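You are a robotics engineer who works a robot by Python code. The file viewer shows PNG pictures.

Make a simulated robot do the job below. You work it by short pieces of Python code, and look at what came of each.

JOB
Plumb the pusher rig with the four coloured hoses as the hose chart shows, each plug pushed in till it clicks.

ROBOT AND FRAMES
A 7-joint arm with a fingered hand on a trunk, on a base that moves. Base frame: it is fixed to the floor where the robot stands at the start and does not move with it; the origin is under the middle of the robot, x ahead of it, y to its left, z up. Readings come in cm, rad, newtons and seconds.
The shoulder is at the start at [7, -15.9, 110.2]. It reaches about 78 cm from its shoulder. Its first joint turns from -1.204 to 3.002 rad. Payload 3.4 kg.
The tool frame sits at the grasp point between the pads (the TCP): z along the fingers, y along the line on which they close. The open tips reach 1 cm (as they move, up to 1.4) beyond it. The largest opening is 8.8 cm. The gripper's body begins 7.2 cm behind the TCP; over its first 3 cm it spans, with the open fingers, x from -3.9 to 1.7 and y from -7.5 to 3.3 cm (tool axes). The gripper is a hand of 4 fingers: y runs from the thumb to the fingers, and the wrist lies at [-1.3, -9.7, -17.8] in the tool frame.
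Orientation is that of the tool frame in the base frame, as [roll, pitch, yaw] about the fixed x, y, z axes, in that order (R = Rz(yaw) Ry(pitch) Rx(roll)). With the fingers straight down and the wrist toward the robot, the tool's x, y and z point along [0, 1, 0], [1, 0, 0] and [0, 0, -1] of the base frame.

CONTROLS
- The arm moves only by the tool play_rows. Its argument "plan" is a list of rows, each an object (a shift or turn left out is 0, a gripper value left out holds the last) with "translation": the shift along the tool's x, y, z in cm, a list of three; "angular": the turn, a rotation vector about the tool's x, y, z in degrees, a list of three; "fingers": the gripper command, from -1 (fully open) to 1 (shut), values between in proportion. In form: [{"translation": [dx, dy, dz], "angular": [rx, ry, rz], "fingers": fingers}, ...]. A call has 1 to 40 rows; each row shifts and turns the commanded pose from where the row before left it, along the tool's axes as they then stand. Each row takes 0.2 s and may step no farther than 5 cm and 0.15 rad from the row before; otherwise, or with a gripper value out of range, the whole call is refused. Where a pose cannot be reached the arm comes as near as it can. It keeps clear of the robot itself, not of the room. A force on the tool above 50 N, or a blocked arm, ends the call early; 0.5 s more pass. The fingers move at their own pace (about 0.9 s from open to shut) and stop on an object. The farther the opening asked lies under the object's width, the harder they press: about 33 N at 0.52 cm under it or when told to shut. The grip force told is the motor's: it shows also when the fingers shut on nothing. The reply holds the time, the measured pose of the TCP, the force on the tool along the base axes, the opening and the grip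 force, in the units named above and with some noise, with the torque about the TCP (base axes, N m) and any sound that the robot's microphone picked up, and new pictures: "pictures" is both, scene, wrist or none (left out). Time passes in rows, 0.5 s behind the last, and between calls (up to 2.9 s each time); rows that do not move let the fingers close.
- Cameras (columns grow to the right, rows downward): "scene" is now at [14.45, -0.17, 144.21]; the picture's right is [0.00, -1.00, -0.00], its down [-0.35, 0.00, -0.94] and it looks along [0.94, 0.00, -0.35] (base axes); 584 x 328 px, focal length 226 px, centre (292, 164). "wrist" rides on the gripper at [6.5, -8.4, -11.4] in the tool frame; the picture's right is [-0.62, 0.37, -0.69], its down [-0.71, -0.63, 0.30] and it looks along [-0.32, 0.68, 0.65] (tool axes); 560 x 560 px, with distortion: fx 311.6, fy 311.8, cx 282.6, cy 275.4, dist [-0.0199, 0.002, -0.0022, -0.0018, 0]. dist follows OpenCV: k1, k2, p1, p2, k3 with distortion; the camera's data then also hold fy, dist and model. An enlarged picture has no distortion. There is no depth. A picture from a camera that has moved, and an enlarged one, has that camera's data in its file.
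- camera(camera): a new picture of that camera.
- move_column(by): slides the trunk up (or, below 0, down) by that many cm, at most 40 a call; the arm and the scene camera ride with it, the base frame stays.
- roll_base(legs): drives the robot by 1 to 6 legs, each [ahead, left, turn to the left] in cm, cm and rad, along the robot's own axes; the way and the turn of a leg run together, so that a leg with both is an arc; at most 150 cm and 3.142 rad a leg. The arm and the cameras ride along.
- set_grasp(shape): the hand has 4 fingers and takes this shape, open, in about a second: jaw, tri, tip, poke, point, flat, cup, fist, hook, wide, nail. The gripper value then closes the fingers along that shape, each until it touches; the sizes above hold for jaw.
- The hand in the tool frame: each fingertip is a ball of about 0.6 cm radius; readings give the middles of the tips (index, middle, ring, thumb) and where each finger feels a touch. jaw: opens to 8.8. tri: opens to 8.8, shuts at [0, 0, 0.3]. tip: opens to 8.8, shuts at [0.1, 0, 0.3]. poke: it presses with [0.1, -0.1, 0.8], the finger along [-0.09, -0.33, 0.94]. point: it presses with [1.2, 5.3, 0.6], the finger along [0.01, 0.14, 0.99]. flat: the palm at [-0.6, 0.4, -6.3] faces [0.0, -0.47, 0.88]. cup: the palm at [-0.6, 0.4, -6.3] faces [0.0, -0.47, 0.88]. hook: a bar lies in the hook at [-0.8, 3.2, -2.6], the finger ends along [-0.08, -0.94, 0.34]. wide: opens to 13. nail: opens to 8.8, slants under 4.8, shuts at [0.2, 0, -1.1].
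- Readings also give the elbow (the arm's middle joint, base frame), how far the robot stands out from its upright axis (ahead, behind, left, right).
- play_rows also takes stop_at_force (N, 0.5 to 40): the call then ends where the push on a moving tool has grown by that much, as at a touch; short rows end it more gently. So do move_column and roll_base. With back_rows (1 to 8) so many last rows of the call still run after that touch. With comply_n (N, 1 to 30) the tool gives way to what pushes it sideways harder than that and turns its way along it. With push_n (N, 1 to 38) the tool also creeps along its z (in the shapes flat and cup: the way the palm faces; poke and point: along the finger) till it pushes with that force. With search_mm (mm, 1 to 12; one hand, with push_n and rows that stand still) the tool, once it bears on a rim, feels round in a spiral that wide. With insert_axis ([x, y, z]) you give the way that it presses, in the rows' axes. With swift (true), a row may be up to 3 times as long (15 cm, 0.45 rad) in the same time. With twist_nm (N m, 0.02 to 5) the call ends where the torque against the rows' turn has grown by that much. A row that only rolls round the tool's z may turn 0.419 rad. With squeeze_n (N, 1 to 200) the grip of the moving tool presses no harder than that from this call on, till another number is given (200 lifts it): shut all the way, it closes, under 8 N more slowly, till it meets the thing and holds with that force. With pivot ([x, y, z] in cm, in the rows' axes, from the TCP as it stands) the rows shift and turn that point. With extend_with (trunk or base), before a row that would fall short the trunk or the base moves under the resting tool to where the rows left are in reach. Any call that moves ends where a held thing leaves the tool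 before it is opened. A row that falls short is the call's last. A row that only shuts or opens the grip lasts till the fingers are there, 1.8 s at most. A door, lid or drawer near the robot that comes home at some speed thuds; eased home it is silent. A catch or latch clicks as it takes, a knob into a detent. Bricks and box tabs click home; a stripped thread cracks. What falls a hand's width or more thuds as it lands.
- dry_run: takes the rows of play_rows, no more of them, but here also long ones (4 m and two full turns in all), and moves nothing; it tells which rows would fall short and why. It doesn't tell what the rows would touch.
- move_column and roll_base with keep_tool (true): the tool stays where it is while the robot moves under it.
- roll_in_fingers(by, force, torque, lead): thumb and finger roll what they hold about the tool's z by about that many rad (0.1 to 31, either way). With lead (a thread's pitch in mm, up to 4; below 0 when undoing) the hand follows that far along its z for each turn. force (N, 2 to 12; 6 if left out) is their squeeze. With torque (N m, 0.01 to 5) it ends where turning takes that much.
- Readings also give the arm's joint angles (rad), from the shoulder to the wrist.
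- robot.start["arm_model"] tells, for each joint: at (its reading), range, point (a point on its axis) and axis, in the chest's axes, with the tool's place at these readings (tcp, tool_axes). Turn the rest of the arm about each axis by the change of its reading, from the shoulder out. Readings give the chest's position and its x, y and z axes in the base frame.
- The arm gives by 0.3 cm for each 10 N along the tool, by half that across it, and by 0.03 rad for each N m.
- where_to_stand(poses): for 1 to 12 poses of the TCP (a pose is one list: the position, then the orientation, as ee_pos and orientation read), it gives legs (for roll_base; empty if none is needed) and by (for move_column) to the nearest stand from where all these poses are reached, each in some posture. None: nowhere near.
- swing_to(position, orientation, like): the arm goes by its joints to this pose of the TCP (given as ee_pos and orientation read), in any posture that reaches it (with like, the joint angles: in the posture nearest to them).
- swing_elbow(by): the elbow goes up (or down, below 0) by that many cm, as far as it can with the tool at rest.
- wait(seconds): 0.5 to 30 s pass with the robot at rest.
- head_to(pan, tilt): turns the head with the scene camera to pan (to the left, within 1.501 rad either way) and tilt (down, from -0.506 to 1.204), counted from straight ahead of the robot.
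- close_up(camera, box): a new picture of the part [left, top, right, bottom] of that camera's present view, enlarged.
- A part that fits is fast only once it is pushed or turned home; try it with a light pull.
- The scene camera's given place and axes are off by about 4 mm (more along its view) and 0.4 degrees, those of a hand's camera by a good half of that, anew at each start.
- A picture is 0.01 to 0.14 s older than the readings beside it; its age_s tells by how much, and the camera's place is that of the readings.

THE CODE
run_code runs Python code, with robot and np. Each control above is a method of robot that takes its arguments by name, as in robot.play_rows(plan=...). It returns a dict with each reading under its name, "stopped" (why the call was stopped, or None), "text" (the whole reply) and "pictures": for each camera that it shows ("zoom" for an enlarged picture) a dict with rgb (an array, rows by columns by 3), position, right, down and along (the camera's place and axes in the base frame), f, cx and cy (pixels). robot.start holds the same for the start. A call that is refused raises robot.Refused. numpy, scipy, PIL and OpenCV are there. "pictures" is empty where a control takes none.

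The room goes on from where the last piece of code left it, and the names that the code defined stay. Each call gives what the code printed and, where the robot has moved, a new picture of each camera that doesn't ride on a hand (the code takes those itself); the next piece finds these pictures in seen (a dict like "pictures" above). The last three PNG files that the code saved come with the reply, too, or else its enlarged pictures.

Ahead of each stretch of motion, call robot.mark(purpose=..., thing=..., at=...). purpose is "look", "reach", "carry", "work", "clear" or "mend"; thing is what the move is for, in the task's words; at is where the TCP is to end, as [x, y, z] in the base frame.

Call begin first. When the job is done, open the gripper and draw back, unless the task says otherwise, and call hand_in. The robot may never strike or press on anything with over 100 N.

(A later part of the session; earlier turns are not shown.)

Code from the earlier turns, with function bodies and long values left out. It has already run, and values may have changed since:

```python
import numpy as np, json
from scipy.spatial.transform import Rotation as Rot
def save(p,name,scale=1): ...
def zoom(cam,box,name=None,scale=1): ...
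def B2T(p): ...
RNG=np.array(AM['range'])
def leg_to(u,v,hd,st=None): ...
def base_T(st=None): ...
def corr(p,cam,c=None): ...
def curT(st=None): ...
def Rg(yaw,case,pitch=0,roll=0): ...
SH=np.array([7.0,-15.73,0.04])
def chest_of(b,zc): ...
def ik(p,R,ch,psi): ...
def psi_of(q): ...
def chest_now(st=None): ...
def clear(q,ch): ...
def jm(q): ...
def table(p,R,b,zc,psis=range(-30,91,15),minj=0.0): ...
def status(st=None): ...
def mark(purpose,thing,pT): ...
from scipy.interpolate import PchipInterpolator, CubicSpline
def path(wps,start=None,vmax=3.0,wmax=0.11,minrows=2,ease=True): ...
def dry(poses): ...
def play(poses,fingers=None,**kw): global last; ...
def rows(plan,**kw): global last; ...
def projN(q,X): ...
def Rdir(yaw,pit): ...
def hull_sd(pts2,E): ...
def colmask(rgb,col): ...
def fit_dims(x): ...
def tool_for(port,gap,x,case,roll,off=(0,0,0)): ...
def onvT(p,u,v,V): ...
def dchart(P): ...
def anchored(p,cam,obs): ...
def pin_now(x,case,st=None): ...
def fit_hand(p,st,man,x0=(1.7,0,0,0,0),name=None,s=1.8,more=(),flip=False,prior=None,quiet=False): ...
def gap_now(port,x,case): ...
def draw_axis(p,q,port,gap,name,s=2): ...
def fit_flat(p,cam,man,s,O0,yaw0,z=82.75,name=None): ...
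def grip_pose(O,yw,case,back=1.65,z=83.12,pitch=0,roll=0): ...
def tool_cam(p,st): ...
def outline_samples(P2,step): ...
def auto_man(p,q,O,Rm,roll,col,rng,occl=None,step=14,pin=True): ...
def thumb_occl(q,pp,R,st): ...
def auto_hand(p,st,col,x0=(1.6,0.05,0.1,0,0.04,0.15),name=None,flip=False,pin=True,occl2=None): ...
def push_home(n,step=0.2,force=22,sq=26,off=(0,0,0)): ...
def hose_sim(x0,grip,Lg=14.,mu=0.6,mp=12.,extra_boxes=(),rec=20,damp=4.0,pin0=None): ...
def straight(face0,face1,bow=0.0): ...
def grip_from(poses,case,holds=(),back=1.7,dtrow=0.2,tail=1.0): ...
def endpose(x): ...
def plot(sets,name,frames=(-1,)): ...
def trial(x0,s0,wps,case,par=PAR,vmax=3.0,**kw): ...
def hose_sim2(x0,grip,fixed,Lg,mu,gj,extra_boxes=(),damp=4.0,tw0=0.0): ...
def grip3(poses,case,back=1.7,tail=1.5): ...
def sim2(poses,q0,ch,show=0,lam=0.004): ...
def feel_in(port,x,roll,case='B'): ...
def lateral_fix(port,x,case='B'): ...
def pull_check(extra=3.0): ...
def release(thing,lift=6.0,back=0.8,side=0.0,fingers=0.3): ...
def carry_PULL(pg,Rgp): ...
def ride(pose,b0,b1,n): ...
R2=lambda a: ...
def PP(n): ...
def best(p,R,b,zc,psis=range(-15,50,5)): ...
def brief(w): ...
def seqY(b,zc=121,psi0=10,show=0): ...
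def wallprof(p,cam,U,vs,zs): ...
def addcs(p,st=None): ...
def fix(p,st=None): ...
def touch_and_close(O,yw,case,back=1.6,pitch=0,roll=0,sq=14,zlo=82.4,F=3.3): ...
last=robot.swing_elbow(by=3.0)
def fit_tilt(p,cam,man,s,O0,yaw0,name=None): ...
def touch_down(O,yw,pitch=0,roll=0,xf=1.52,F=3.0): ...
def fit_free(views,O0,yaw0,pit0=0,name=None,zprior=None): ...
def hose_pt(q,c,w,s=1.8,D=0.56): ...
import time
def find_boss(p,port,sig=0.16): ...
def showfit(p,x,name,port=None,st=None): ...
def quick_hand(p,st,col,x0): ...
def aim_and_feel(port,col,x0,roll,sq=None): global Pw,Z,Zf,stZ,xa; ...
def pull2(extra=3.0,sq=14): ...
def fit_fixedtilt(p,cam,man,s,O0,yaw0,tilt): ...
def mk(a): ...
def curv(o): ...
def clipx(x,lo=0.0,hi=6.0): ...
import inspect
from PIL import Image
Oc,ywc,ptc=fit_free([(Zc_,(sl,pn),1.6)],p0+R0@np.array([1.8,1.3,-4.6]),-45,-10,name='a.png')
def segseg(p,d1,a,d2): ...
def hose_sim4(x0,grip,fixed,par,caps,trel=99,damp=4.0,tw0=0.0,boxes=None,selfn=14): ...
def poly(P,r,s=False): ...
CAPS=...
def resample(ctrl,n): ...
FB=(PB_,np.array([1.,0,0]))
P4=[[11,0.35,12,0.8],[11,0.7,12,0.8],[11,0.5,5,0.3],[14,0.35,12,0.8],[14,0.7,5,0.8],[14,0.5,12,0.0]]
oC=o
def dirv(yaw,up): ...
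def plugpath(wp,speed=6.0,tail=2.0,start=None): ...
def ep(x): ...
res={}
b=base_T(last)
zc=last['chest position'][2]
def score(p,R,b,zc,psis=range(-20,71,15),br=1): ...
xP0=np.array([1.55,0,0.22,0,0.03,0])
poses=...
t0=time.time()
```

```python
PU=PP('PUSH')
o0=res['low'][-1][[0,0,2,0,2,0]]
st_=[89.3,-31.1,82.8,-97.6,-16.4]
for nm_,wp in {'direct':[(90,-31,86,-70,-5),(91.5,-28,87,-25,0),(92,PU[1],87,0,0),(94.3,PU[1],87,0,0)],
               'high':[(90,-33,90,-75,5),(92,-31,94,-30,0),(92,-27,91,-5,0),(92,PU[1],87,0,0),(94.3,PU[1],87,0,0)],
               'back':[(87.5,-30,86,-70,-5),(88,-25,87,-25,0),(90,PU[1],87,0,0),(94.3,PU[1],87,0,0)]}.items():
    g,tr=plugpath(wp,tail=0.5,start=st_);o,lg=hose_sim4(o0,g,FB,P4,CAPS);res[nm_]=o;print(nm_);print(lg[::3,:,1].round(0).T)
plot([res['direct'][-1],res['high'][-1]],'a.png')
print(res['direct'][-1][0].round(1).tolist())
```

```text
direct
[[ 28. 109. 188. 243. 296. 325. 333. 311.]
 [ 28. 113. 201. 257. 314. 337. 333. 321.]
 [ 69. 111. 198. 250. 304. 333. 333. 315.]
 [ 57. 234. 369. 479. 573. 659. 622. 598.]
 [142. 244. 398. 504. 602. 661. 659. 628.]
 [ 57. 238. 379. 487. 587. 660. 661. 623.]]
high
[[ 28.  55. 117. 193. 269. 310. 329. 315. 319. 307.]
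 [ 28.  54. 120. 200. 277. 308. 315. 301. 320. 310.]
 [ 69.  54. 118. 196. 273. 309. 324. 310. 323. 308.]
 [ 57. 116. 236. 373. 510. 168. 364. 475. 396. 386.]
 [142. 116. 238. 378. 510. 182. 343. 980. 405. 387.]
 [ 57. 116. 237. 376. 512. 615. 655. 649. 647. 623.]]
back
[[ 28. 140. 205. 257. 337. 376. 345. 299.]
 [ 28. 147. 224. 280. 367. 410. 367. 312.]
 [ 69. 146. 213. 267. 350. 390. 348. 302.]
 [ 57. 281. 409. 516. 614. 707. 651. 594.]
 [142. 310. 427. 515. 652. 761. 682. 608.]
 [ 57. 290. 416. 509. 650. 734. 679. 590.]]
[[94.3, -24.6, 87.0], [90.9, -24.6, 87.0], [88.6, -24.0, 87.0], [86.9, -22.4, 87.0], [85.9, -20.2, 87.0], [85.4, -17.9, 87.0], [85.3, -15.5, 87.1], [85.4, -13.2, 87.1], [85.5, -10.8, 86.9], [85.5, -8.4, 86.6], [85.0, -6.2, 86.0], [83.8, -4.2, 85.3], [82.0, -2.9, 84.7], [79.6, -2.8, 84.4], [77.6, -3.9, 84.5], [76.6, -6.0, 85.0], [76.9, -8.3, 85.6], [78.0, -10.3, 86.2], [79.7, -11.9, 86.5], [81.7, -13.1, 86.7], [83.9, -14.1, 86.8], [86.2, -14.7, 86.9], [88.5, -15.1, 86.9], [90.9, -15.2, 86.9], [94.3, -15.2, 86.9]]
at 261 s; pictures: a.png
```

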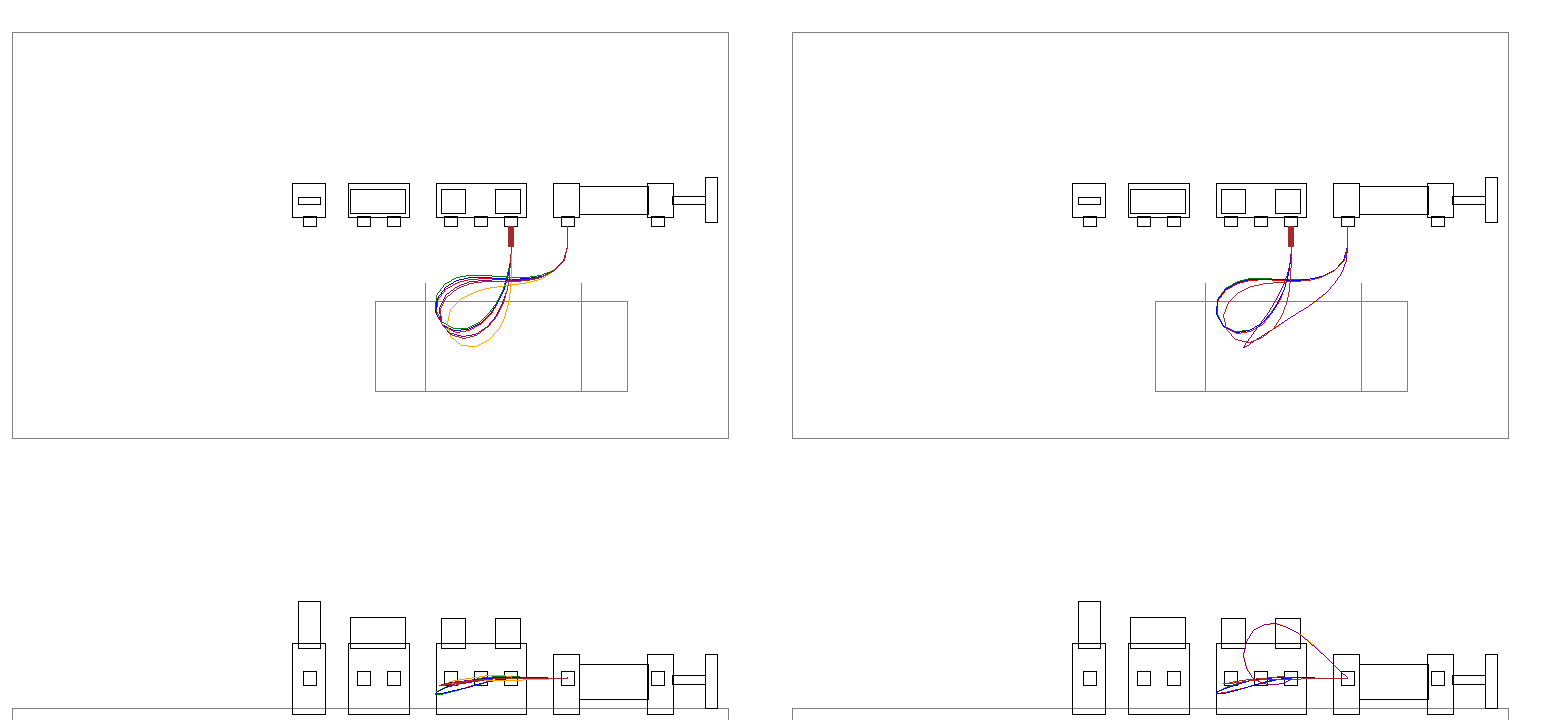

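```python
P5=[[11,0.35,12,0.8],[11,0.7,12,0.8],[11,0.5,5,0.3],[13,0.35,12,0.8],[13,0.7,5,0.8],[13,0.5,12,0.5]]
for nm_,wp in {'r1':[(88.5,-33,87.5,-85,0)],'r2':[(88,-36,87.5,-88,0)],'r3':[(87.5,-35,86,-88,-5)]}.items():
    g,tr=plugpath(wp);o,lg=hose_sim4(oC[-1],g,FB,P5,CAPS,trel=tr,damp=2.0);res[nm_]=o;print(nm_,ep(o[-1]))
bN=np.array([52,13,0.45])
for u_,v_,yw_,pit in [(89.3,-31,-97,-16),(90.6,-26,-90,-22),(91.5,-28,-87,-22),(92.2,-30,-85,-22),(88.5,-34,-100,-10),(90,-24,-90,-22)]:
    s_=[]
    for rol in (0,8,16,24):
        R_=Rg(yw_,'B',pit,rol);p_=np.array([u_,v_,82.8])-R_@[1.55,0,0.25];sc=score(p_,R_,bN,121);s_.append((rol,sc[0],sc[3] if len(sc)>2 else None))
    print(u_,v_,yw_,pit,s_)
```

```text
r1 [[89.3, -29.8, 82.8, -97.0, -18.7], [88.4, -31.2, 82.8, -101.4, -15.8], [89.5, -30.3, 82.8, -96.5, -18.6], [90.7, -26.0, 83.0, -89.7, -26.7], [91.4, -29.9, 82.8, -87.7, -21.7], [90.8, -28.8, 82.8, -89.9, -22.3]]
r2 [[89.2, -32.0, 82.8, -97.3, -14.4], [87.9, -34.3, 82.8, -101.5, -9.5], [89.5, -32.7, 82.8, -96.8, -14.3], [91.0, -26.6, 82.8, -88.5, -26.4], [90.4, -32.4, 82.8, -92.9, -17.8], [90.2, -30.4, 82.8, -92.7, -19.3]]
r3 [[88.5, -31.8, 82.8, -100.4, -14.6], [87.4, -33.3, 82.8, -103.8, -11.9], [88.5, -32.1, 82.8, -100.4, -15.1], [90.8, -26.3, 82.8, -89.1, -27.2], [90.4, -31.3, 82.8, -92.6, -18.7], [90.0, -29.8, 82.8, -93.4, -20.6]]
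89.3 -31 -97 -16 [(0, 2.2, (0.5, 'hand4')), (8, 2.1, (1.5, 'hand4')), (16, 1.5, (2.5, 'hand4')), (24, 0.9, (3.6, 'hand4'))]
90.6 -26 -90 -22 [(0, 2.3, (-0.9, 'hand4')), (8, 2.0, (0.1, 'hand4')), (16, 1.5, (1.1, 'hand4')), (24, 1.0, (2.2, 'hand4'))]
91.5 -28 -87 -22 [(0, 2.2, (-1.8, 'hand4')), (8, 2.1, (-0.9, 'hand4')), (16, 1.9, (0.2, 'hand4')), (24, 1.7, (1.2, 'hand4'))]
92.2 -30 -85 -22 [(0, 2.3, (-1.8, 'hand4')), (8, 2.1, (-1.6, 'hand4')), (16, 1.9, (-0.6, 'hand4')), (24, 1.7, (0.5, 'hand4'))]
88.5 -34 -100 -10 [(0, 2.0, (1.3, 'hand4')), (8, 1.8, (2.2, 'hand4')), (16, 1.0, (3.3, 'hand4')), (24, 0.7, (4.4, 'hand4'))]
90 -24 -90 -22 [(0, 1.9, (-0.3, 'cam')), (8, 2.1, (0.7, 'hand4')), (16, 1.9, (1.7, 'hand4')), (24, 1.3, (2.7, 'cam'))]
at 261 s; pictures: none, as the robot has not moved
```

```python
q0=np.array(last['joint angles']);p0,R0=curT();b0=base_T(last)
def simbase(b0,b1,q0,pose,zc,n=10,lam=0.02):
    q=q0
    for k in range(1,n+1):
        bb=b0+(np.array(b1)-b0)*k/n;ch=chest_of(bb,zc);qs,w=sim2([pose],q,ch,lam=lam)
        if qs is None: print('fail',k);return None
        q=qs[-1]
        if k%3==1: print(k,q.round(2),round(np.degrees(psi_of(q))),brief(w))
    return q
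bN=np.array([52,13,0.45]);qN=simbase(b0,bN,q0,(p0,R0),121.06)
wS=[((89.6,-29,85.3),Rg(-14,'B',0,12)),((88.6,-32.3,83.5),Rg(-36,'B',-4,10)),((88.6,-32.6,83.35),Rg(-85,'B',-14,8))]
psS=path(wS,vmax=1.6,wmax=0.1);print(len(psS))
qs,w=sim2(psS,qN,chest_of(bN,121.06),show=3,lam=0.02);print(brief(w))
print(leg_to(*bN))
```

```text
1 [ 2.76  1.1  -1.21  1.44  2.48  0.31 -1.89] -4 {'chart': (2.2, 'fore', 0), 'rig': (3.0, 'cam', 0), 'head': (14.0, 'upper', 0), 'jm': (0.21, 1, 0), '-step': (-0.05, '', 0)}
4 [ 2.57  0.96 -1.1   1.66  2.45  0.18 -1.72] -10 {'chart': (2.8, 'fore', 0), 'rig': (3.0, 'cam', 0), 'head': (14.0, 'upper', 0), 'jm': (0.4, 1, 0), '-step': (-0.09, '', 0)}
7 [ 2.41  0.81 -1.    1.85  2.35  0.06 -1.48] -17 {'chart': (3.1, 'fore', 0), 'rig': (3.0, 'cam', 0), 'head': (14.0, 'upper', 0), 'jm': (0.51, 5, 0), '-step': (-0.17, '', 0)}
10 [ 2.18  0.57 -0.91  2.01  1.91 -0.13 -0.82] -30 {'chart': (3.5, 'fore', 0), 'rig': (3.0, 'cam', 0), 'head': (14.0, 'upper', 0), 'jm': (0.51, 4, 0), '-step': (-0.1, '', 0)}
17
   2 [ 89.7 -28.4  85.6] [ 2.29  0.78 -0.9   1.89  1.81  0.09 -0.67] psi -19 jm (0.63, 4) chart (3.4, 'fore') rig (3.7, 'hand4')
   5 [ 88.8 -31.6  83.9] [ 2.49  1.02 -0.9   1.69  2.03  0.43 -0.84] psi -4 jm (0.48, 1) chart (3.5, 'fore') rig (3.2, 'hand4')
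   8 [ 88.6 -32.4  83.4] [ 2.49  1.11 -0.85  1.53  2.3   0.66 -0.91] psi 1 jm (0.48, 1) chart (4.5, 'fore') rig (2.5, 'hand4')
   11 [ 88.6 -32.5  83.4] [ 2.5   1.2  -0.81  1.36  2.47  0.89 -0.88] psi 5 jm (0.4, 5) chart (4.6, 'fore') rig (2.0, 'hand4')
   14 [ 88.6 -32.6  83.4] [ 2.49  1.3  -0.75  1.17  2.58  1.11 -0.8 ] psi 9 jm (0.28, 5) chart (3.9, 'fore') rig (1.8, 'hand4')
   16 [ 88.6 -32.6  83.3] [ 2.51  1.35 -0.73  1.1   2.59  1.2  -0.74] psi 12 jm (0.27, 5) chart (3.4, 'fore') rig (1.9, 'hand4')
{'chart': (3.3, 'fore', 3), 'rig': (1.8, 'hand4', 13), 'head': (14.0, 'upper', 0), 'jm': (0.27, 5, 15), '-step': (-0.15, '', 1)}
[-4.497217135495163, -14.616436083769411, -0.04638889726232032]
at 261 s; pictures: none, as the robot has not moved
```

```python
wS1=[((88.9,-31.5,86.6),Rg(-30,'B',0,12))]
ps1_=path(wS1,vmax=1.5,wmax=0.09);qs,w=sim2(ps1_,q0,chest_now(),show=2,lam=0.02);print(brief(w));print(dry(ps1_))
qN=simbase(b0,bN,qs[-1],ps1_[-1],121.06)
wS2=[((88.6,-32.3,83.6),Rg(-42,'B',-5,10)),((88.6,-32.6,83.35),Rg(-85,'B',-14,8))]
ps2_=path(wS2,start=ps1_[-1],vmax=1.2,wmax=0.1);qs,w=sim2(ps2_,qN,chest_of(bN,121.06),show=3,lam=0.02);print(brief(w))
```

```text
1 [ 90.1 -26.3  87.1] [ 2.77  1.15 -1.24  1.34  2.52  0.39 -1.85] psi -4 jm (0.19, 1) chart (2.2, 'fore') rig (4.3, 'cam')
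   3 [ 89.6 -28.3  86.9] [ 2.76  1.21 -1.23  1.23  2.54  0.49 -1.75] psi -4 jm (0.21, 1) chart (2.2, 'fore') rig (4.2, 'hand4')
   5 [ 89.2 -30.3  86.7] [ 2.73  1.28 -1.21  1.09  2.57  0.6  -1.65] psi -4 jm (0.23, 1) chart (2.0, 'fore') rig (4.2, 'hand4')
   7 [ 88.9 -31.5  86.6] [ 2.7   1.32 -1.18  1.    2.59  0.67 -1.61] psi -4 jm (0.26, 1) chart (1.8, 'fore') rig (4.2, 'hand4')
{'chart': (1.8, 'fore', 7), 'rig': (3.4, 'cam', 0), 'head': (14.0, 'upper', 0), 'jm': (0.15, 1, 0), '-step': (-0.07, '', 5)}
dry: every row is in reach
{'stopped': None, 'text': 'every row is in reach\nfingertips at the last pose, as now bent (base frame): [[92.0, -23.2, 86.1], [90.8, -22.3, 86.4], [89.3, -22.4, 92.0], [91.6, -22.6, 86.6]]', 'every row is in reach': '', 'fingertips at the last pose, as now bent (base frame)': [[92.0, -23.2, 86.1], [90.8, -22.3, 86.4], [89.3, -22.4, 92.0], [91.6, -22.6, 86.6]], 'pictures': {}}
1 [ 2.69  1.3  -1.17  1.06  2.57  0.65 -1.57] -4 {'chart': (2.0, 'fore', 0), 'rig': (4.2, 'hand4', 0), 'head': (14.0, 'upper', 0), 'jm': (0.28, 1, 0), '-step': (-0.05, '', 0)}
4 [ 2.58  1.13 -1.11  1.35  2.55  0.5  -1.43] -8 {'chart': (3.0, 'fore', 0), 'rig': (4.2, 'hand4', 0), 'head': (14.0, 'upper', 0), 'jm': (0.31, 5, 0), '-step': (-0.09, '', 0)}
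7 [ 2.5   1.   -1.04  1.58  2.49  0.39 -1.26] -11 {'chart': (3.6, 'fore', 0), 'rig': (4.2, 'hand4', 0), 'head': (14.0, 'upper', 0), 'jm': (0.37, 5, 0), '-step': (-0.07, '', 0)}
10 [ 2.39  0.85 -0.96  1.77  2.48  0.29 -1.13] -16 {'chart': (4.2, 'fore', 0), 'rig': (4.2, 'hand4', 0), 'head': (14.0, 'upper', 0), 'jm': (0.38, 5, 0), '-step': (-0.06, '', 0)}
   2 [ 88.6 -32.3  83.7] [ 2.33  1.   -0.84  1.58  2.45  0.52 -1.02] psi -9 jm (0.41, 5) chart (4.8, 'fore') rig (2.7, 'hand4')
   5 [ 88.6 -32.5  83.4] [ 2.45  1.15 -0.81  1.41  2.47  0.81 -0.92] psi 1 jm (0.39, 5) chart (4.9, 'fore') rig (2.1, 'hand4')
   8 [ 88.6 -32.6  83.4] [ 2.49  1.26 -0.77  1.23  2.55  1.04 -0.83] psi 8 jm (0.31, 5) chart (4.3, 'fore') rig (1.8, 'hand4')
   11 [ 88.6 -32.6  83.3] [ 2.5   1.35 -0.72  1.1   2.6   1.2  -0.75] psi 12 jm (0.27, 5) chart (3.4, 'fore') rig (1.9, 'hand4')
{'chart': (3.4, 'fore', 11), 'rig': (1.8, 'hand4', 8), 'head': (14.0, 'upper', 0), 'jm': (0.26, 5, 10), '-step': (-0.11, '', 2)}
at 261 s; pictures: scene
```

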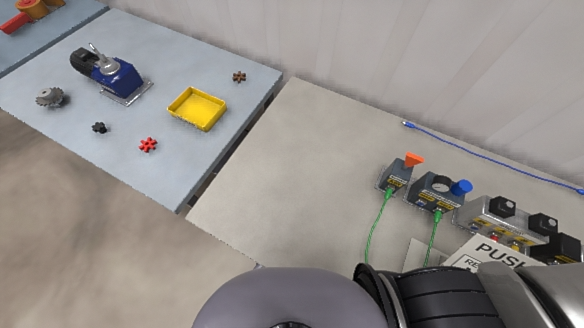

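```python
wS1=[((88.7,-31.5,86.4),Rg(-21,'B',0,12))]
ps1_=path(wS1,vmax=1.4,wmax=0.08);qs,w=sim2(ps1_,q0,chest_now(),lam=0.02);print(brief(w))
mark('mend','yellow hose plug',(88.6,-32.6,83.35))
play(ps1_)
last=robot.roll_base(legs=[leg_to(*bN)],keep_tool=True);status()
W=robot.camera(camera='wrist')['pictures']['wrist'];Image.fromarray(W['rgb']).resize((1120,1120)).save('w.png')
```

```text
{'chart': (1.1, 'fore', 6), 'rig': (3.4, 'cam', 0), 'head': (14.0, 'upper', 0), 'jm': (0.15, 1, 0), '-step': (-0.07, '', 4)}
t 262.4 stopped None TCP [ 88.58 -31.4   86.36] x [ 0.934 -0.357  0.002] z [ 0.075  0.192 -0.979]
 F(T) [ 0.5  0.1 -0.6] M [ 0.02  0.01 -0.04] open 0.36 grip 10.1 tips [[0.66, 0.56, 0.33], [-0.69, 0.25, 0.1], [-2.1, -0.33, -5.42], [0.12, 0.08, -0.05]]
 q [ 2.789  1.293 -1.271  1.089  2.562  0.55  -1.723] psi -3.8 base [49.34 28.06  0.5 ] chest z 121.06 {'chart': (1.1, 'fore'), 'rig': (4.7, 'hand4'), 'wall': (31.1, 'cam'), 'head': (14.0, 'upper'), 'chest': (16.0, 'upper')}
  * touch : [[1.28, 1.86, -5.29], None, None, [-0.2, -1.35, -3.8]]
  * joints allow a turn about the tool's z of : [0.524, -0.349]
t 266.1 stopped None TCP [ 89.04 -31.5   86.37] x [ 0.937 -0.35   0.002] z [ 0.073  0.191 -0.979]
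 F(T) [-0.9  0.4 -0.2] M [ 0.    0.01 -0.01] open 0.36 grip 10.3 tips [[0.66, 0.56, 0.33], [-0.69, 0.25, 0.1], [-2.1, -0.33, -5.42], [0.12, 0.08, -0.05]]
 q [ 2.314  0.798 -0.958  1.852  2.435  0.138 -1.173] psi -20.6 base [52.46 12.21  0.45] chest z 121.23 {'chart': (3.4, 'fore'), 'rig': (4.5, 'hand4'), 'wall': (30.9, 'cam'), 'head': (14.0, 'upper'), 'chest': (14.3, 'upper')}
  * touch : [[1.17, 1.75, -5.1], None, None, [-0.26, -1.4, -3.79]]
at 266 s; pictures: scene, w.png
```

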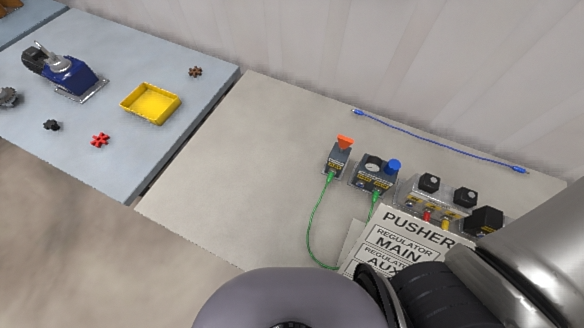

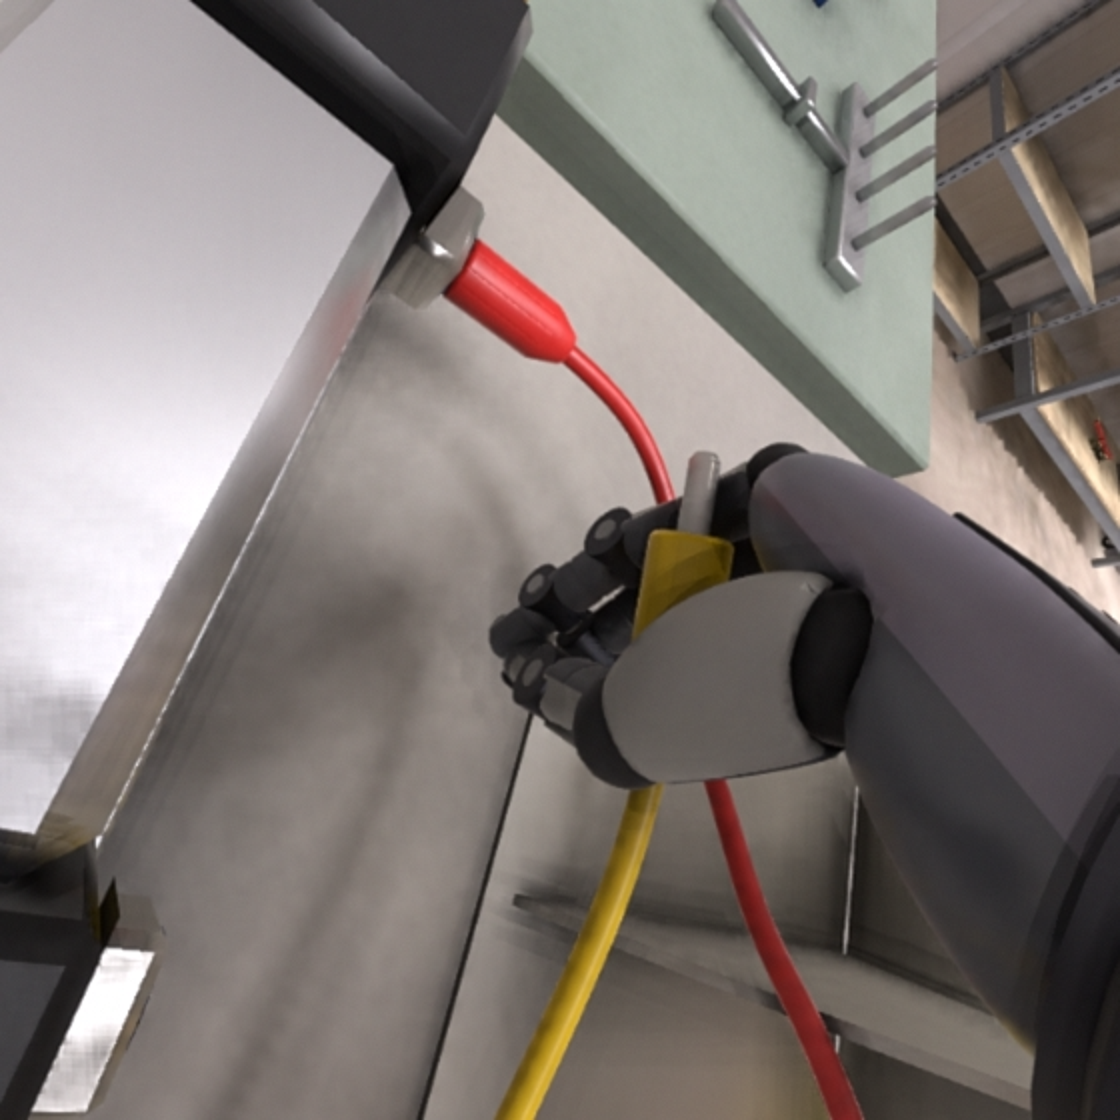

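```python
wS2=[((88.7,-32.3,83.7),Rg(-33,'B',-4,10)),((88.8,-32.6,83.4),Rg(-88,'B',-14,6))]
ps2_=path(wS2,vmax=1.2,wmax=0.1);qs,w=sim2(ps2_,np.array(last['joint angles']),chest_now(),show=3,lam=0.02);print(brief(w));print(dry(ps2_)['text'][:80])
if w['chart'][0]>2 and w['jm'][0]>0.15:
    play(ps2_,stop_at_force=6)
    W=robot.camera(camera='wrist')['pictures']['wrist'];Image.fromarray(W['rgb']).resize((1120,1120)).save('w.png')
```

```text
2 [ 88.7 -32.3  83.7] [ 2.24  0.92 -0.84  1.66  2.5   0.37 -1.11] psi -16 jm (0.36, 5) chart (4.9, 'fore') rig (2.9, 'hand4')
   5 [ 88.7 -32.5  83.5] [ 2.35  1.05 -0.8   1.51  2.51  0.67 -0.99] psi -6 jm (0.35, 5) chart (5.3, 'hand7') rig (2.1, 'hand4')
   8 [ 88.7 -32.6  83.4] [ 2.46  1.2  -0.77  1.34  2.51  0.94 -0.85] psi 5 jm (0.35, 5) chart (5.2, 'fore') rig (1.7, 'hand4')
   11 [ 88.8 -32.6  83.4] [ 2.48  1.31 -0.71  1.16  2.57  1.16 -0.73] psi 11 jm (0.3, 5) chart (4.2, 'fore') rig (1.5, 'hand4')
   13 [ 88.8 -32.6  83.4] [ 2.5   1.36 -0.68  1.09  2.58  1.24 -0.67] psi 14 jm (0.29, 5) chart (3.7, 'fore') rig (1.5, 'hand4')
{'chart': (3.7, 'fore', 13), 'rig': (1.5, 'hand4', 10), 'head': (14.0, 'upper', 0), 'jm': (0.28, 5, 12), '-step': (-0.1, '', 2)}
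dry: every row is in reach
every row is in reach
fingertips at the last pose, as now bent (base frame): [[9
t 270.0 stopped None TCP [ 88.71 -32.62  83.45] x [ 0.056 -0.969 -0.24 ] z [ 0.091  0.244 -0.965]
 F(T) [-0.1 -0.4 -0.4] M [-0.03 -0.01 -0.02] open 0.0 grip 22.9 tips [[0.6, -0.26, 0.12], [-0.76, -0.67, -0.38], [-2.11, -0.22, -5.31], [-0.03, 0.83, -0.34]]
 q [ 2.478  1.337 -0.703  1.126  2.618  1.216 -0.684] psi 11.6 base [52.46 12.23  0.45] chest z 121.18 {'chart': (3.9, 'fore'), 'rig': (1.7, 'hand4'), 'wall': (29.3, 'fore'), 'head': (14.0, 'upper'), 'chest': (15.9, 'upper')}
  * touch : [[0.88, 1.24, -4.51], None, [-1.62, -0.44, -3.7], [-0.19, -0.99, -3.51]]
  * joints allow a turn about the tool's z of : [1.571, -4.887]
at 270 s; pictures: scene, w.png
```

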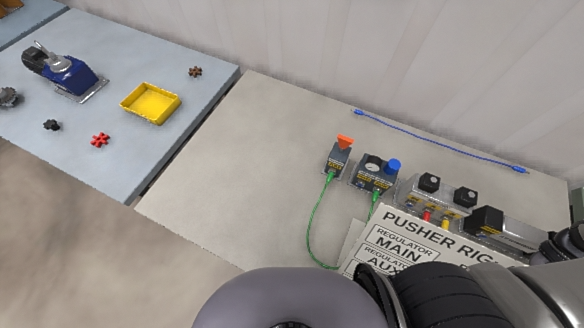

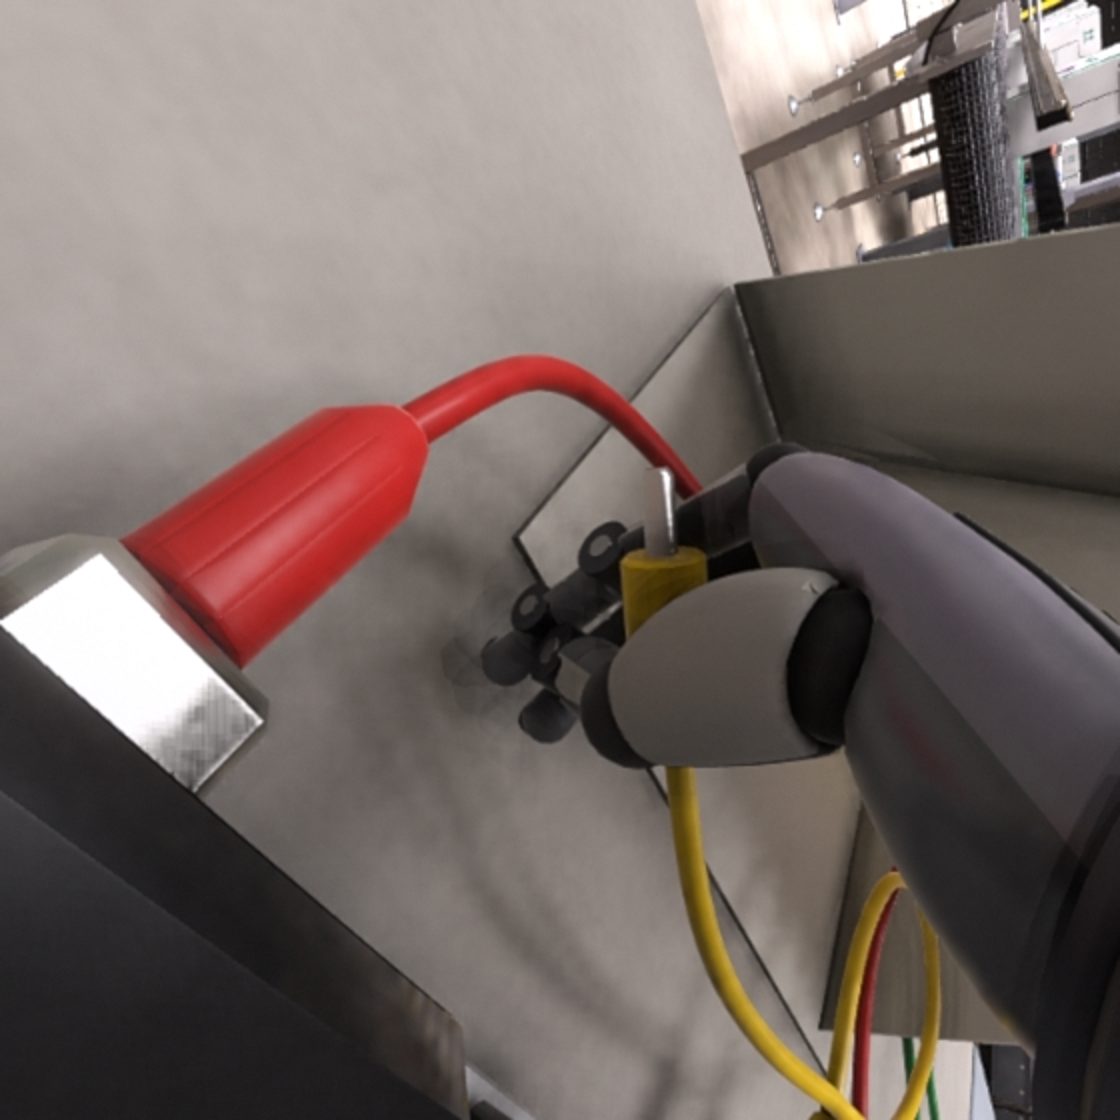

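```python
rows([{'fingers':0.75},{'fingers':0.55},{'fingers':0.27},{'fingers':0.27}])
W=robot.camera(camera='wrist')['pictures']['wrist'];Image.fromarray(W['rgb']).resize((1120,1120)).save('w.png')
```

```text
t 272.2 stopped None TCP [ 88.71 -32.63  83.47] x [ 0.058 -0.969 -0.242] z [ 0.093  0.246 -0.965]
 F(T) [ 0.4 -0.4  0.2] M [0.03 0.04 0.01] open 3.11 grip 0.1 tips [[0.66, 2.19, 0.37], [-0.71, 2.26, 0.34], [-2.17, -0.55, -4.58], [-0.08, -2.33, 0.34]]
 q [ 2.48   1.335 -0.705  1.127  2.62   1.216 -0.686] psi 11.5 base [52.46 12.23  0.45] chest z 121.18 {'chart': (4.0, 'fore'), 'rig': (1.6, 'hand4'), 'wall': (29.2, 'fore'), 'head': (14.0, 'upper'), 'chest': (15.9, 'upper')}
  * mean force : [-0.03, 0.05, -0.15]
  * joints allow a turn about the tool's z of : [1.571, -4.887]
at 272 s; pictures: scene, w.png
```

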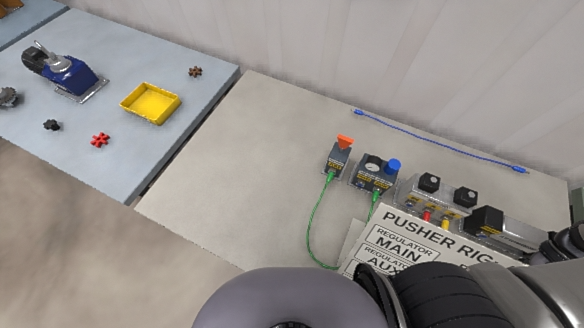

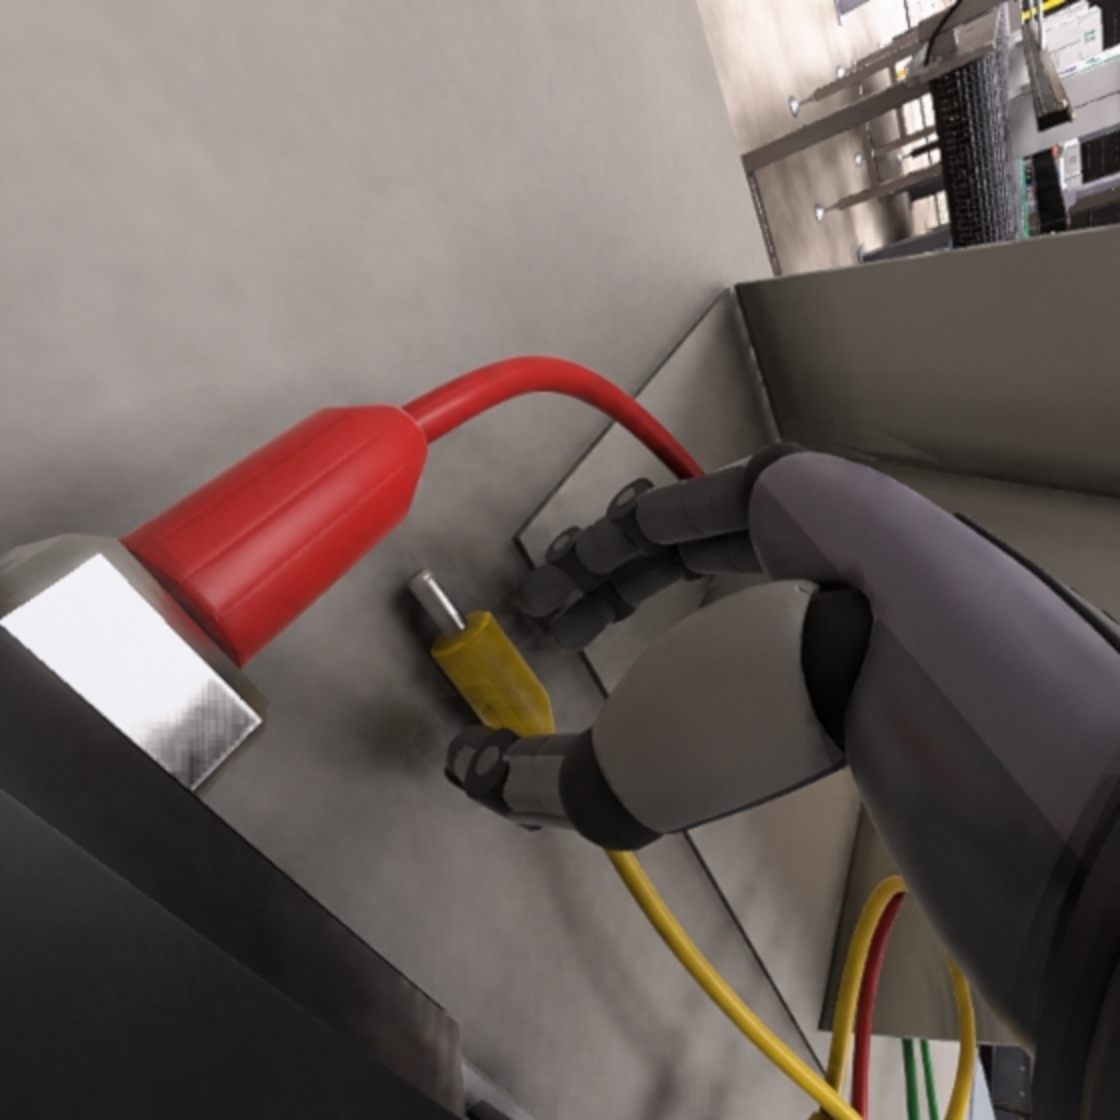

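```python
Z=zoom('wrist',[170,260,320,410],'a.png',1.8);addcs(Z);Zdraw=Z
```

```text
at 272 s; pictures: a.png
```

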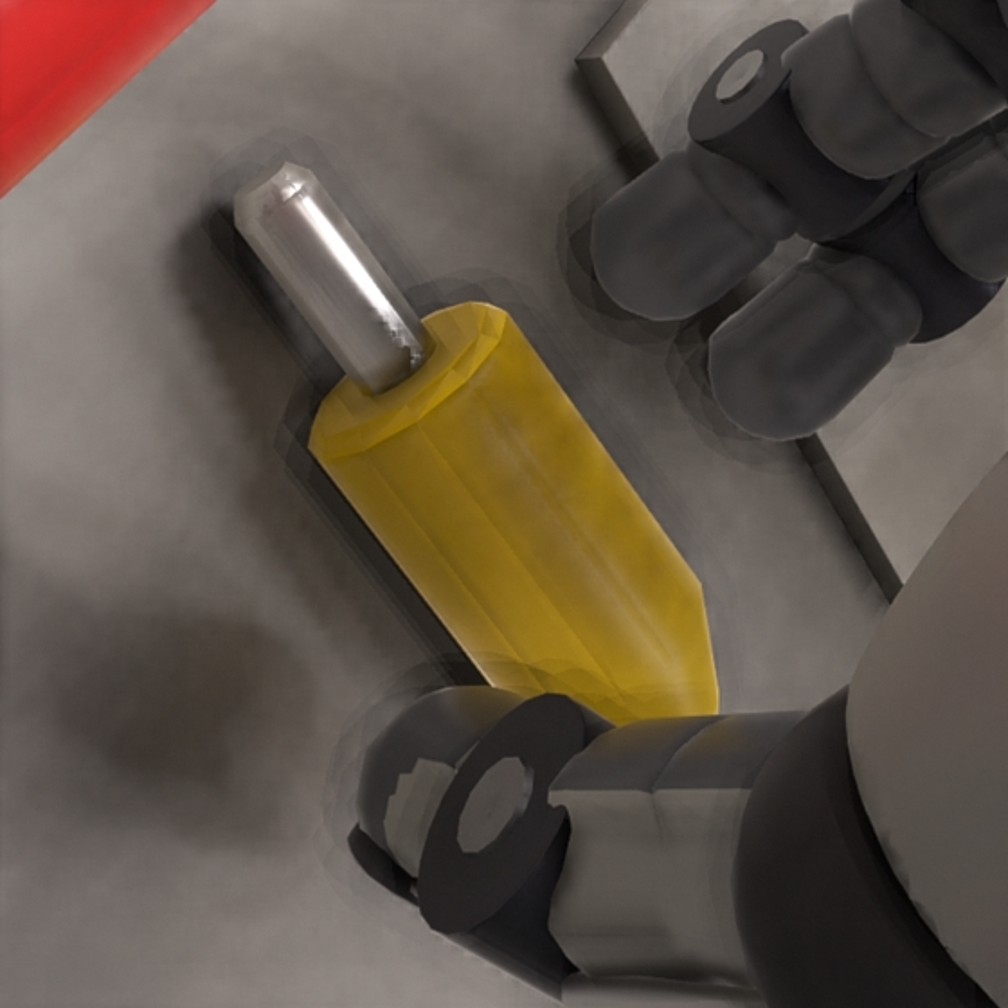

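```python
Zf=fix(Z)
sl=[(309,447),(350,500),(400,565),(450,630),(488,680),(320,406),(345,377),(425,320),(450,307),(475,302),(505,310),(550,373),(600,443),(650,512),(699,582),(710,645),(718,700)]
pn=[(234,215),(236,198),(255,177),(286,162),(310,173),(350,225),(390,277),(418,315),(262,254),(300,304),(340,358)]
p0,R0=curT()
O,yw,tl=fit_tilt(Zf,'w',(sl,pn),1.8,p0+R0@[1.8,0,0.3],-97,name='a.png')
O2,yw2,tl2=fit_free([(Zf,(sl,pn),1.8)],O,yw,tl)
print('in tool',(R0.T@(O-p0)).round(2),(R0.T@(O2-p0)).round(2),(R0.T@dirv(yw,-tl)).round(3))
# finger tips as predicted, for a check of the camera
ft=np.array(last['fingertips']);print((projN(corr(Zf,'w'),p0+ft@R0.T)*1.8).round(0), 0.6*Zf['f']*1.8/np.linalg.norm(B2T(Zf['position'])-(p0+R0@ft[0])))
```

```text
cost 13.2 face [ 89.24 -34.49  82.75] yaw -93.0 nose down 8.8 dir [-0.051 -0.987 -0.153]
cost 12.8 face [ 89.5  -34.58  82.92] yaw -95.2 nose down 12.6 sd [0.05 0.04 0.09 0.72 1.19]
in tool [ 2.01 -0.39  0.29] [ 2.06 -0.67  0.13] [ 0.99  0.1  -0.1 ]
[[ 674.  250.]
 [ 789.  361.]
 [1374.  692.]
 [ 470.  810.]] 74.11414059332233
at 272 s; pictures: a.png
```

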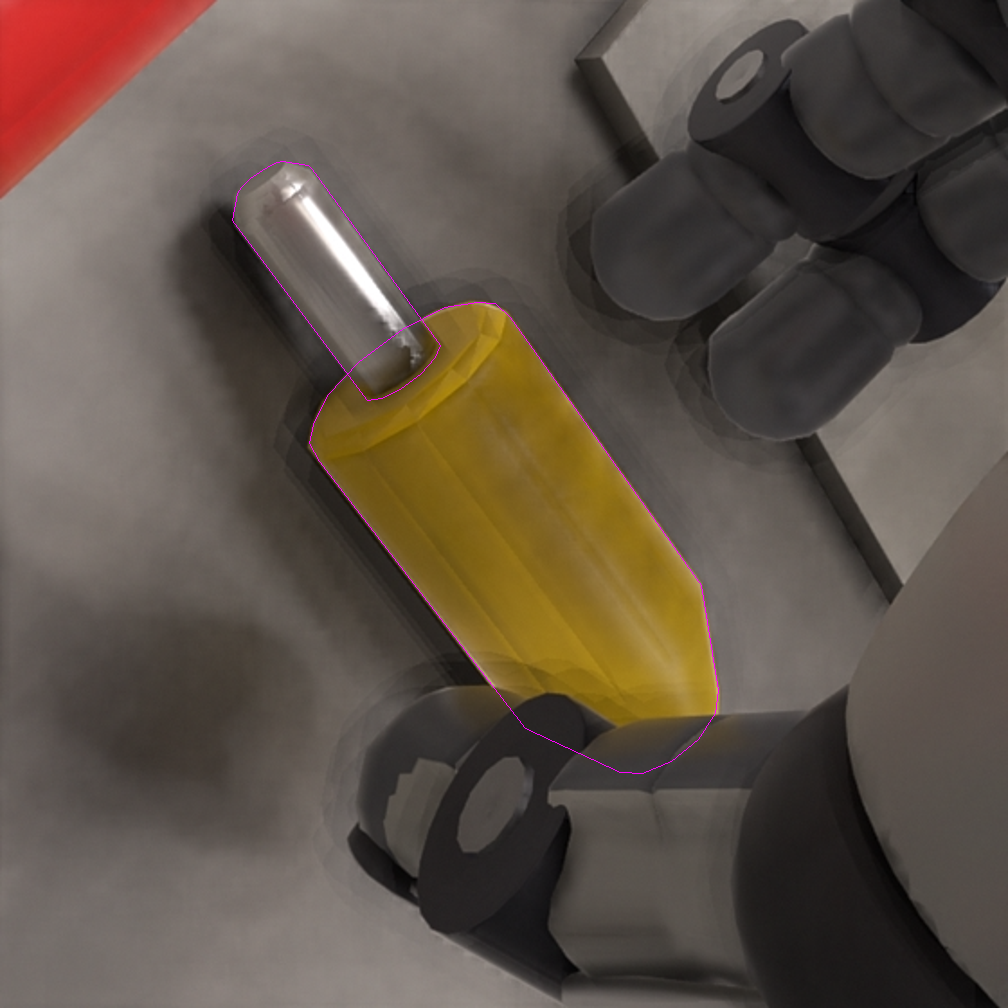

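```python
Og=O+(O2-O)*0.12;ywg=-93.8;tg=10.0
Rq=Rg(ywg,'B',-tg,3);pq=Og-Rq@[1.56,-0.02,0.28];print(pq.round(2))
ps=path([(pq,Rq)],vmax=0.4,wmax=0.06,ease=False);qs,w=sim2(ps,np.array(last['joint angles']),chest_now(),lam=0.02);print(len(ps),brief(w))
mark('reach','yellow hose plug',pq)
play(ps,fingers=0.42)
Z=zoom('wrist',[170,260,320,410]);addcs(Z);Zf=fix(Z)
xh=auto_hand(Zf,last,'y',x0=(1.56,-0.02,0.28,0,0,0.15),name='a.png') if 'y' in inspect.getsource(colmask) and False else None
save(Z,'a.png',1.8)
p0,R0=curT();print('plug in tool',(R0.T@(Og-p0)).round(2),(R0.T@dirv(ywg,-tg)).round(3))
```

```text
[ 89.32 -33.01  83.31]
3 {'chart': (3.2, 'fore', 2), 'rig': (0.8, 'hand4', 2), 'head': (14.0, 'upper', 0), 'jm': (0.31, 5, 0), '-step': (-0.07, '', 0)}
t 273.4 stopped None TCP [ 89.46 -32.95  83.37] x [-0.058 -0.983 -0.173] z [ 0.062  0.17  -0.984]
 F(T) [-0.1  0.4  0.2] M [-0.05  0.01 -0.03] open 2.54 grip 0.0 tips [[0.82, 1.96, 0.29], [-0.76, 1.91, 0.32], [-2.17, -0.55, -4.58], [0.02, -1.94, 0.14]]
 q [ 2.459  1.419 -0.541  1.044  2.459  1.325 -0.48 ] psi 21.0 base [52.46 12.23  0.45] chest z 121.23 {'chart': (3.3, 'fore'), 'rig': (0.8, 'hand4'), 'wall': (27.8, 'fore'), 'head': (14.0, 'upper'), 'chest': (16.0, 'upper')}
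  * joints allow a turn about the tool's z of : [3.84, -1.396]
plug in tool [1.64 0.11 0.32] [1.    0.007 0.   ]
at 274 s; pictures: scene, a.png
```

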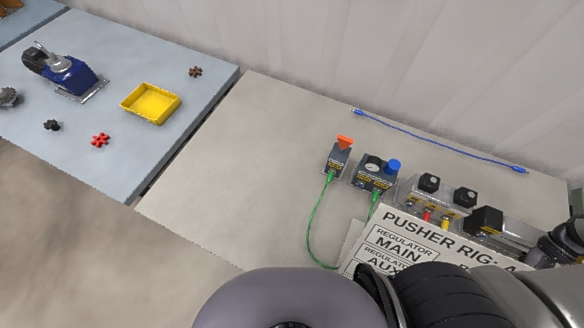

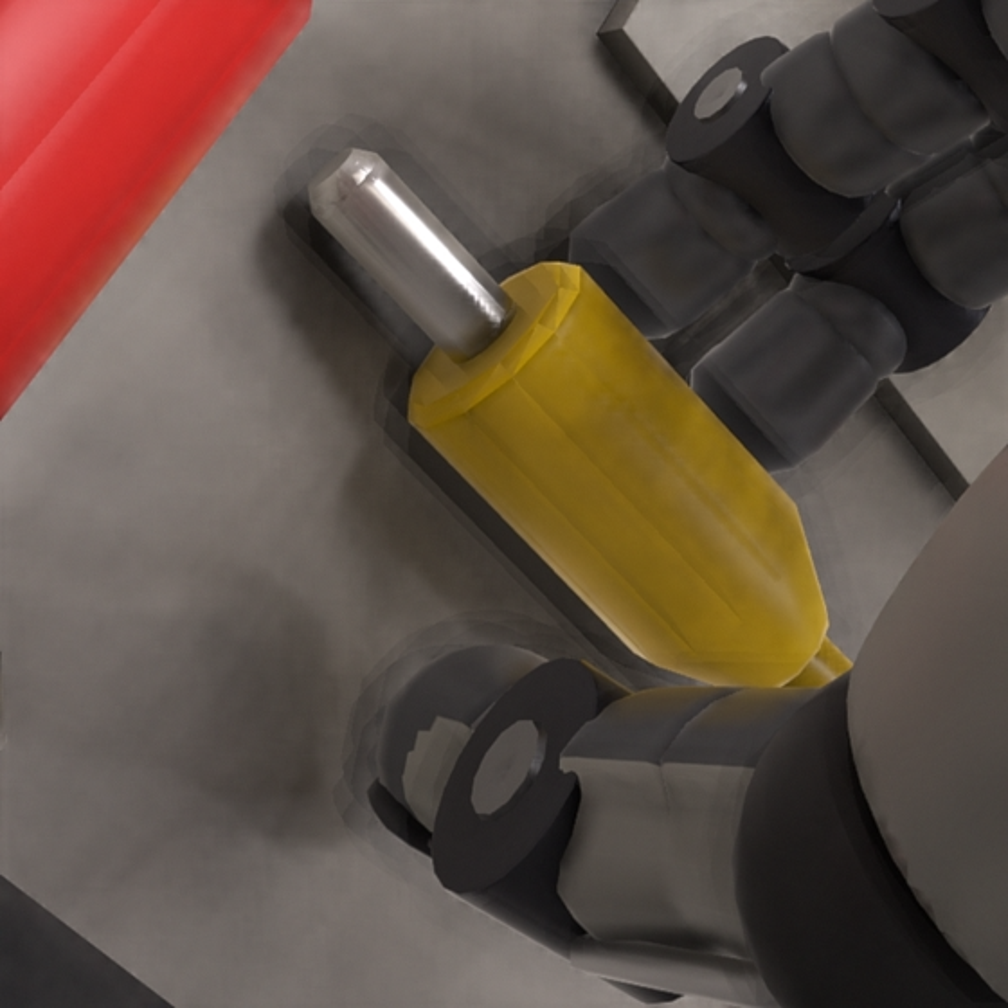

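```python
p0,R0=curT();q=corr(Zf,'w');oc=thumb_occl(q,p0,R0,last)
Oa,ya,ta=Og,ywg,tg
for rng in (20,8,5):
    Rm=Rdir(np.radians(ya),0)@Rot.from_euler('y',np.radians(ta)).as_matrix()
    Es,Ep=auto_man(Zf,q,Oa,Rm,0.15,'yellow',rng,oc,pin=rng<10)
    Oa,ya,ta=fit_tilt(Zf,'w',(Es,Ep),1.0,Oa,ya)
    print(len(Es),len(Ep),'in tool',(R0.T@(Oa-p0)).round(2),(R0.T@dirv(ya,-ta)).round(3))
sl2=[(408,417),(460,470),(520,530),(580,591),(640,652),(700,677),(413,378),(436,345),(503,283),(540,263),(580,267),(640,338),(700,402),(750,456),(797,505),(828,620)]
pn2=[(308,190),(325,168),(355,149),(380,155),(420,197),(470,250),(311,212),(360,264),(420,327)]
Ob,yb,tb=fit_tilt(Zf,'w',(sl2,pn2),1.8,Oa,ya,name='a.png');print('in tool',(R0.T@(Ob-p0)).round(2),(R0.T@dirv(yb,-tb)).round(3))
Ob2,yb2,tb2=fit_free([(Zf,(sl2,pn2),1.8)],Ob,yb,tb);print('in tool',(R0.T@(Ob2-p0)).round(2),(R0.T@dirv(yb2,-tb2)).round(3))
print([ (k,globals()[k]['fingertips'],globals()[k]['opening']) for k in ('st9','st10','st18','st22','st23','st29','st30','st31','stZ') if k in globals()])
```

```text
cost 1.2 face [ 89.06 -34.49  82.75] yaw -95.4 nose down 11.3 dir [-0.092 -0.976 -0.196]
28 0 in tool [1.64 0.33 0.32] [0.999 0.036 0.021]
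cost 18.8 face [ 89.05 -34.46  82.75] yaw -94.4 nose down 9.8 dir [-0.075 -0.983 -0.169]
30 34 in tool [1.62 0.34 0.33] [ 1.     0.017 -0.005]
cost 23.2 face [ 89.05 -34.45  82.75] yaw -93.6 nose down 9.1 dir [-0.062 -0.986 -0.158]
30 34 in tool [1.61 0.34 0.33] [ 1.     0.003 -0.016]
cost 6.5 face [ 89.05 -34.47  82.75] yaw -94.4 nose down 10.0 dir [-0.076 -0.982 -0.173]
in tool [1.62 0.34 0.33] [ 1.     0.018 -0.001]
cost 7.0 face [ 89.42 -34.65  83.09] yaw -95.4 nose down 11.4 sd [0.05 0.04 0.08 0.8  1.15]
in tool [ 1.73 -0.06 -0.02] [0.999 0.037 0.024]
[('st9', [[1.1, 0.71, 0.23], [-0.59, 0.99, 0.28], [-2.21, -0.38, -5.53], [0.11, -1.2, 0.21]], 0.59), ('st10', [[0.79, 0.92, 0.19], [-0.61, 1.1, 0.29], [-2.21, -0.38, -5.53], [-0.11, -1.14, 0.19]], 0.92), ('st18', [[0.78, 0.91, 0.3], [-0.67, 0.9, 0.28], [-2.17, -0.32, -5.59], [-0.01, -1.29, 0.16]], 0.93), ('st22', [[0.73, 1.17, 0.39], [-0.81, 1.05, 0.4], [-2.1, -0.68, -4.85], [-0.01, -1.29, 0.21]], 1.03), ('st23', [[0.71, 0.95, 0.3], [-0.68, 1.06, 0.36], [-2.15, -0.26, -5.51], [0.02, -1.27, 0.37]], 0.84), ('st29', [[0.65, 1.04, 0.37], [-0.77, 1.11, 0.26], [-2.08, -0.58, -5.07], [0.0, -1.21, 0.27]], 0.91), ('st30', [[0.65, 1.04, 0.37], [-0.74, 0.92, 0.4], [-2.13, -0.28, -5.46], [0.0, -1.21, 0.27]], 0.87), ('st31', [[0.6, 1.04, 0.3], [-0.85, 0.97, 0.36], [-2.13, -0.28, -5.46], [0.07, -1.2, 0.35]], 0.88), ('stZ', [[0.71, 1.02, 0.27], [-0.48, 0.98, 0.33], [-2.1, -0.46, -5.49], [-0.03, -1.16, 0.16]], 0.69)]
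at 274 s; pictures: a.png
```

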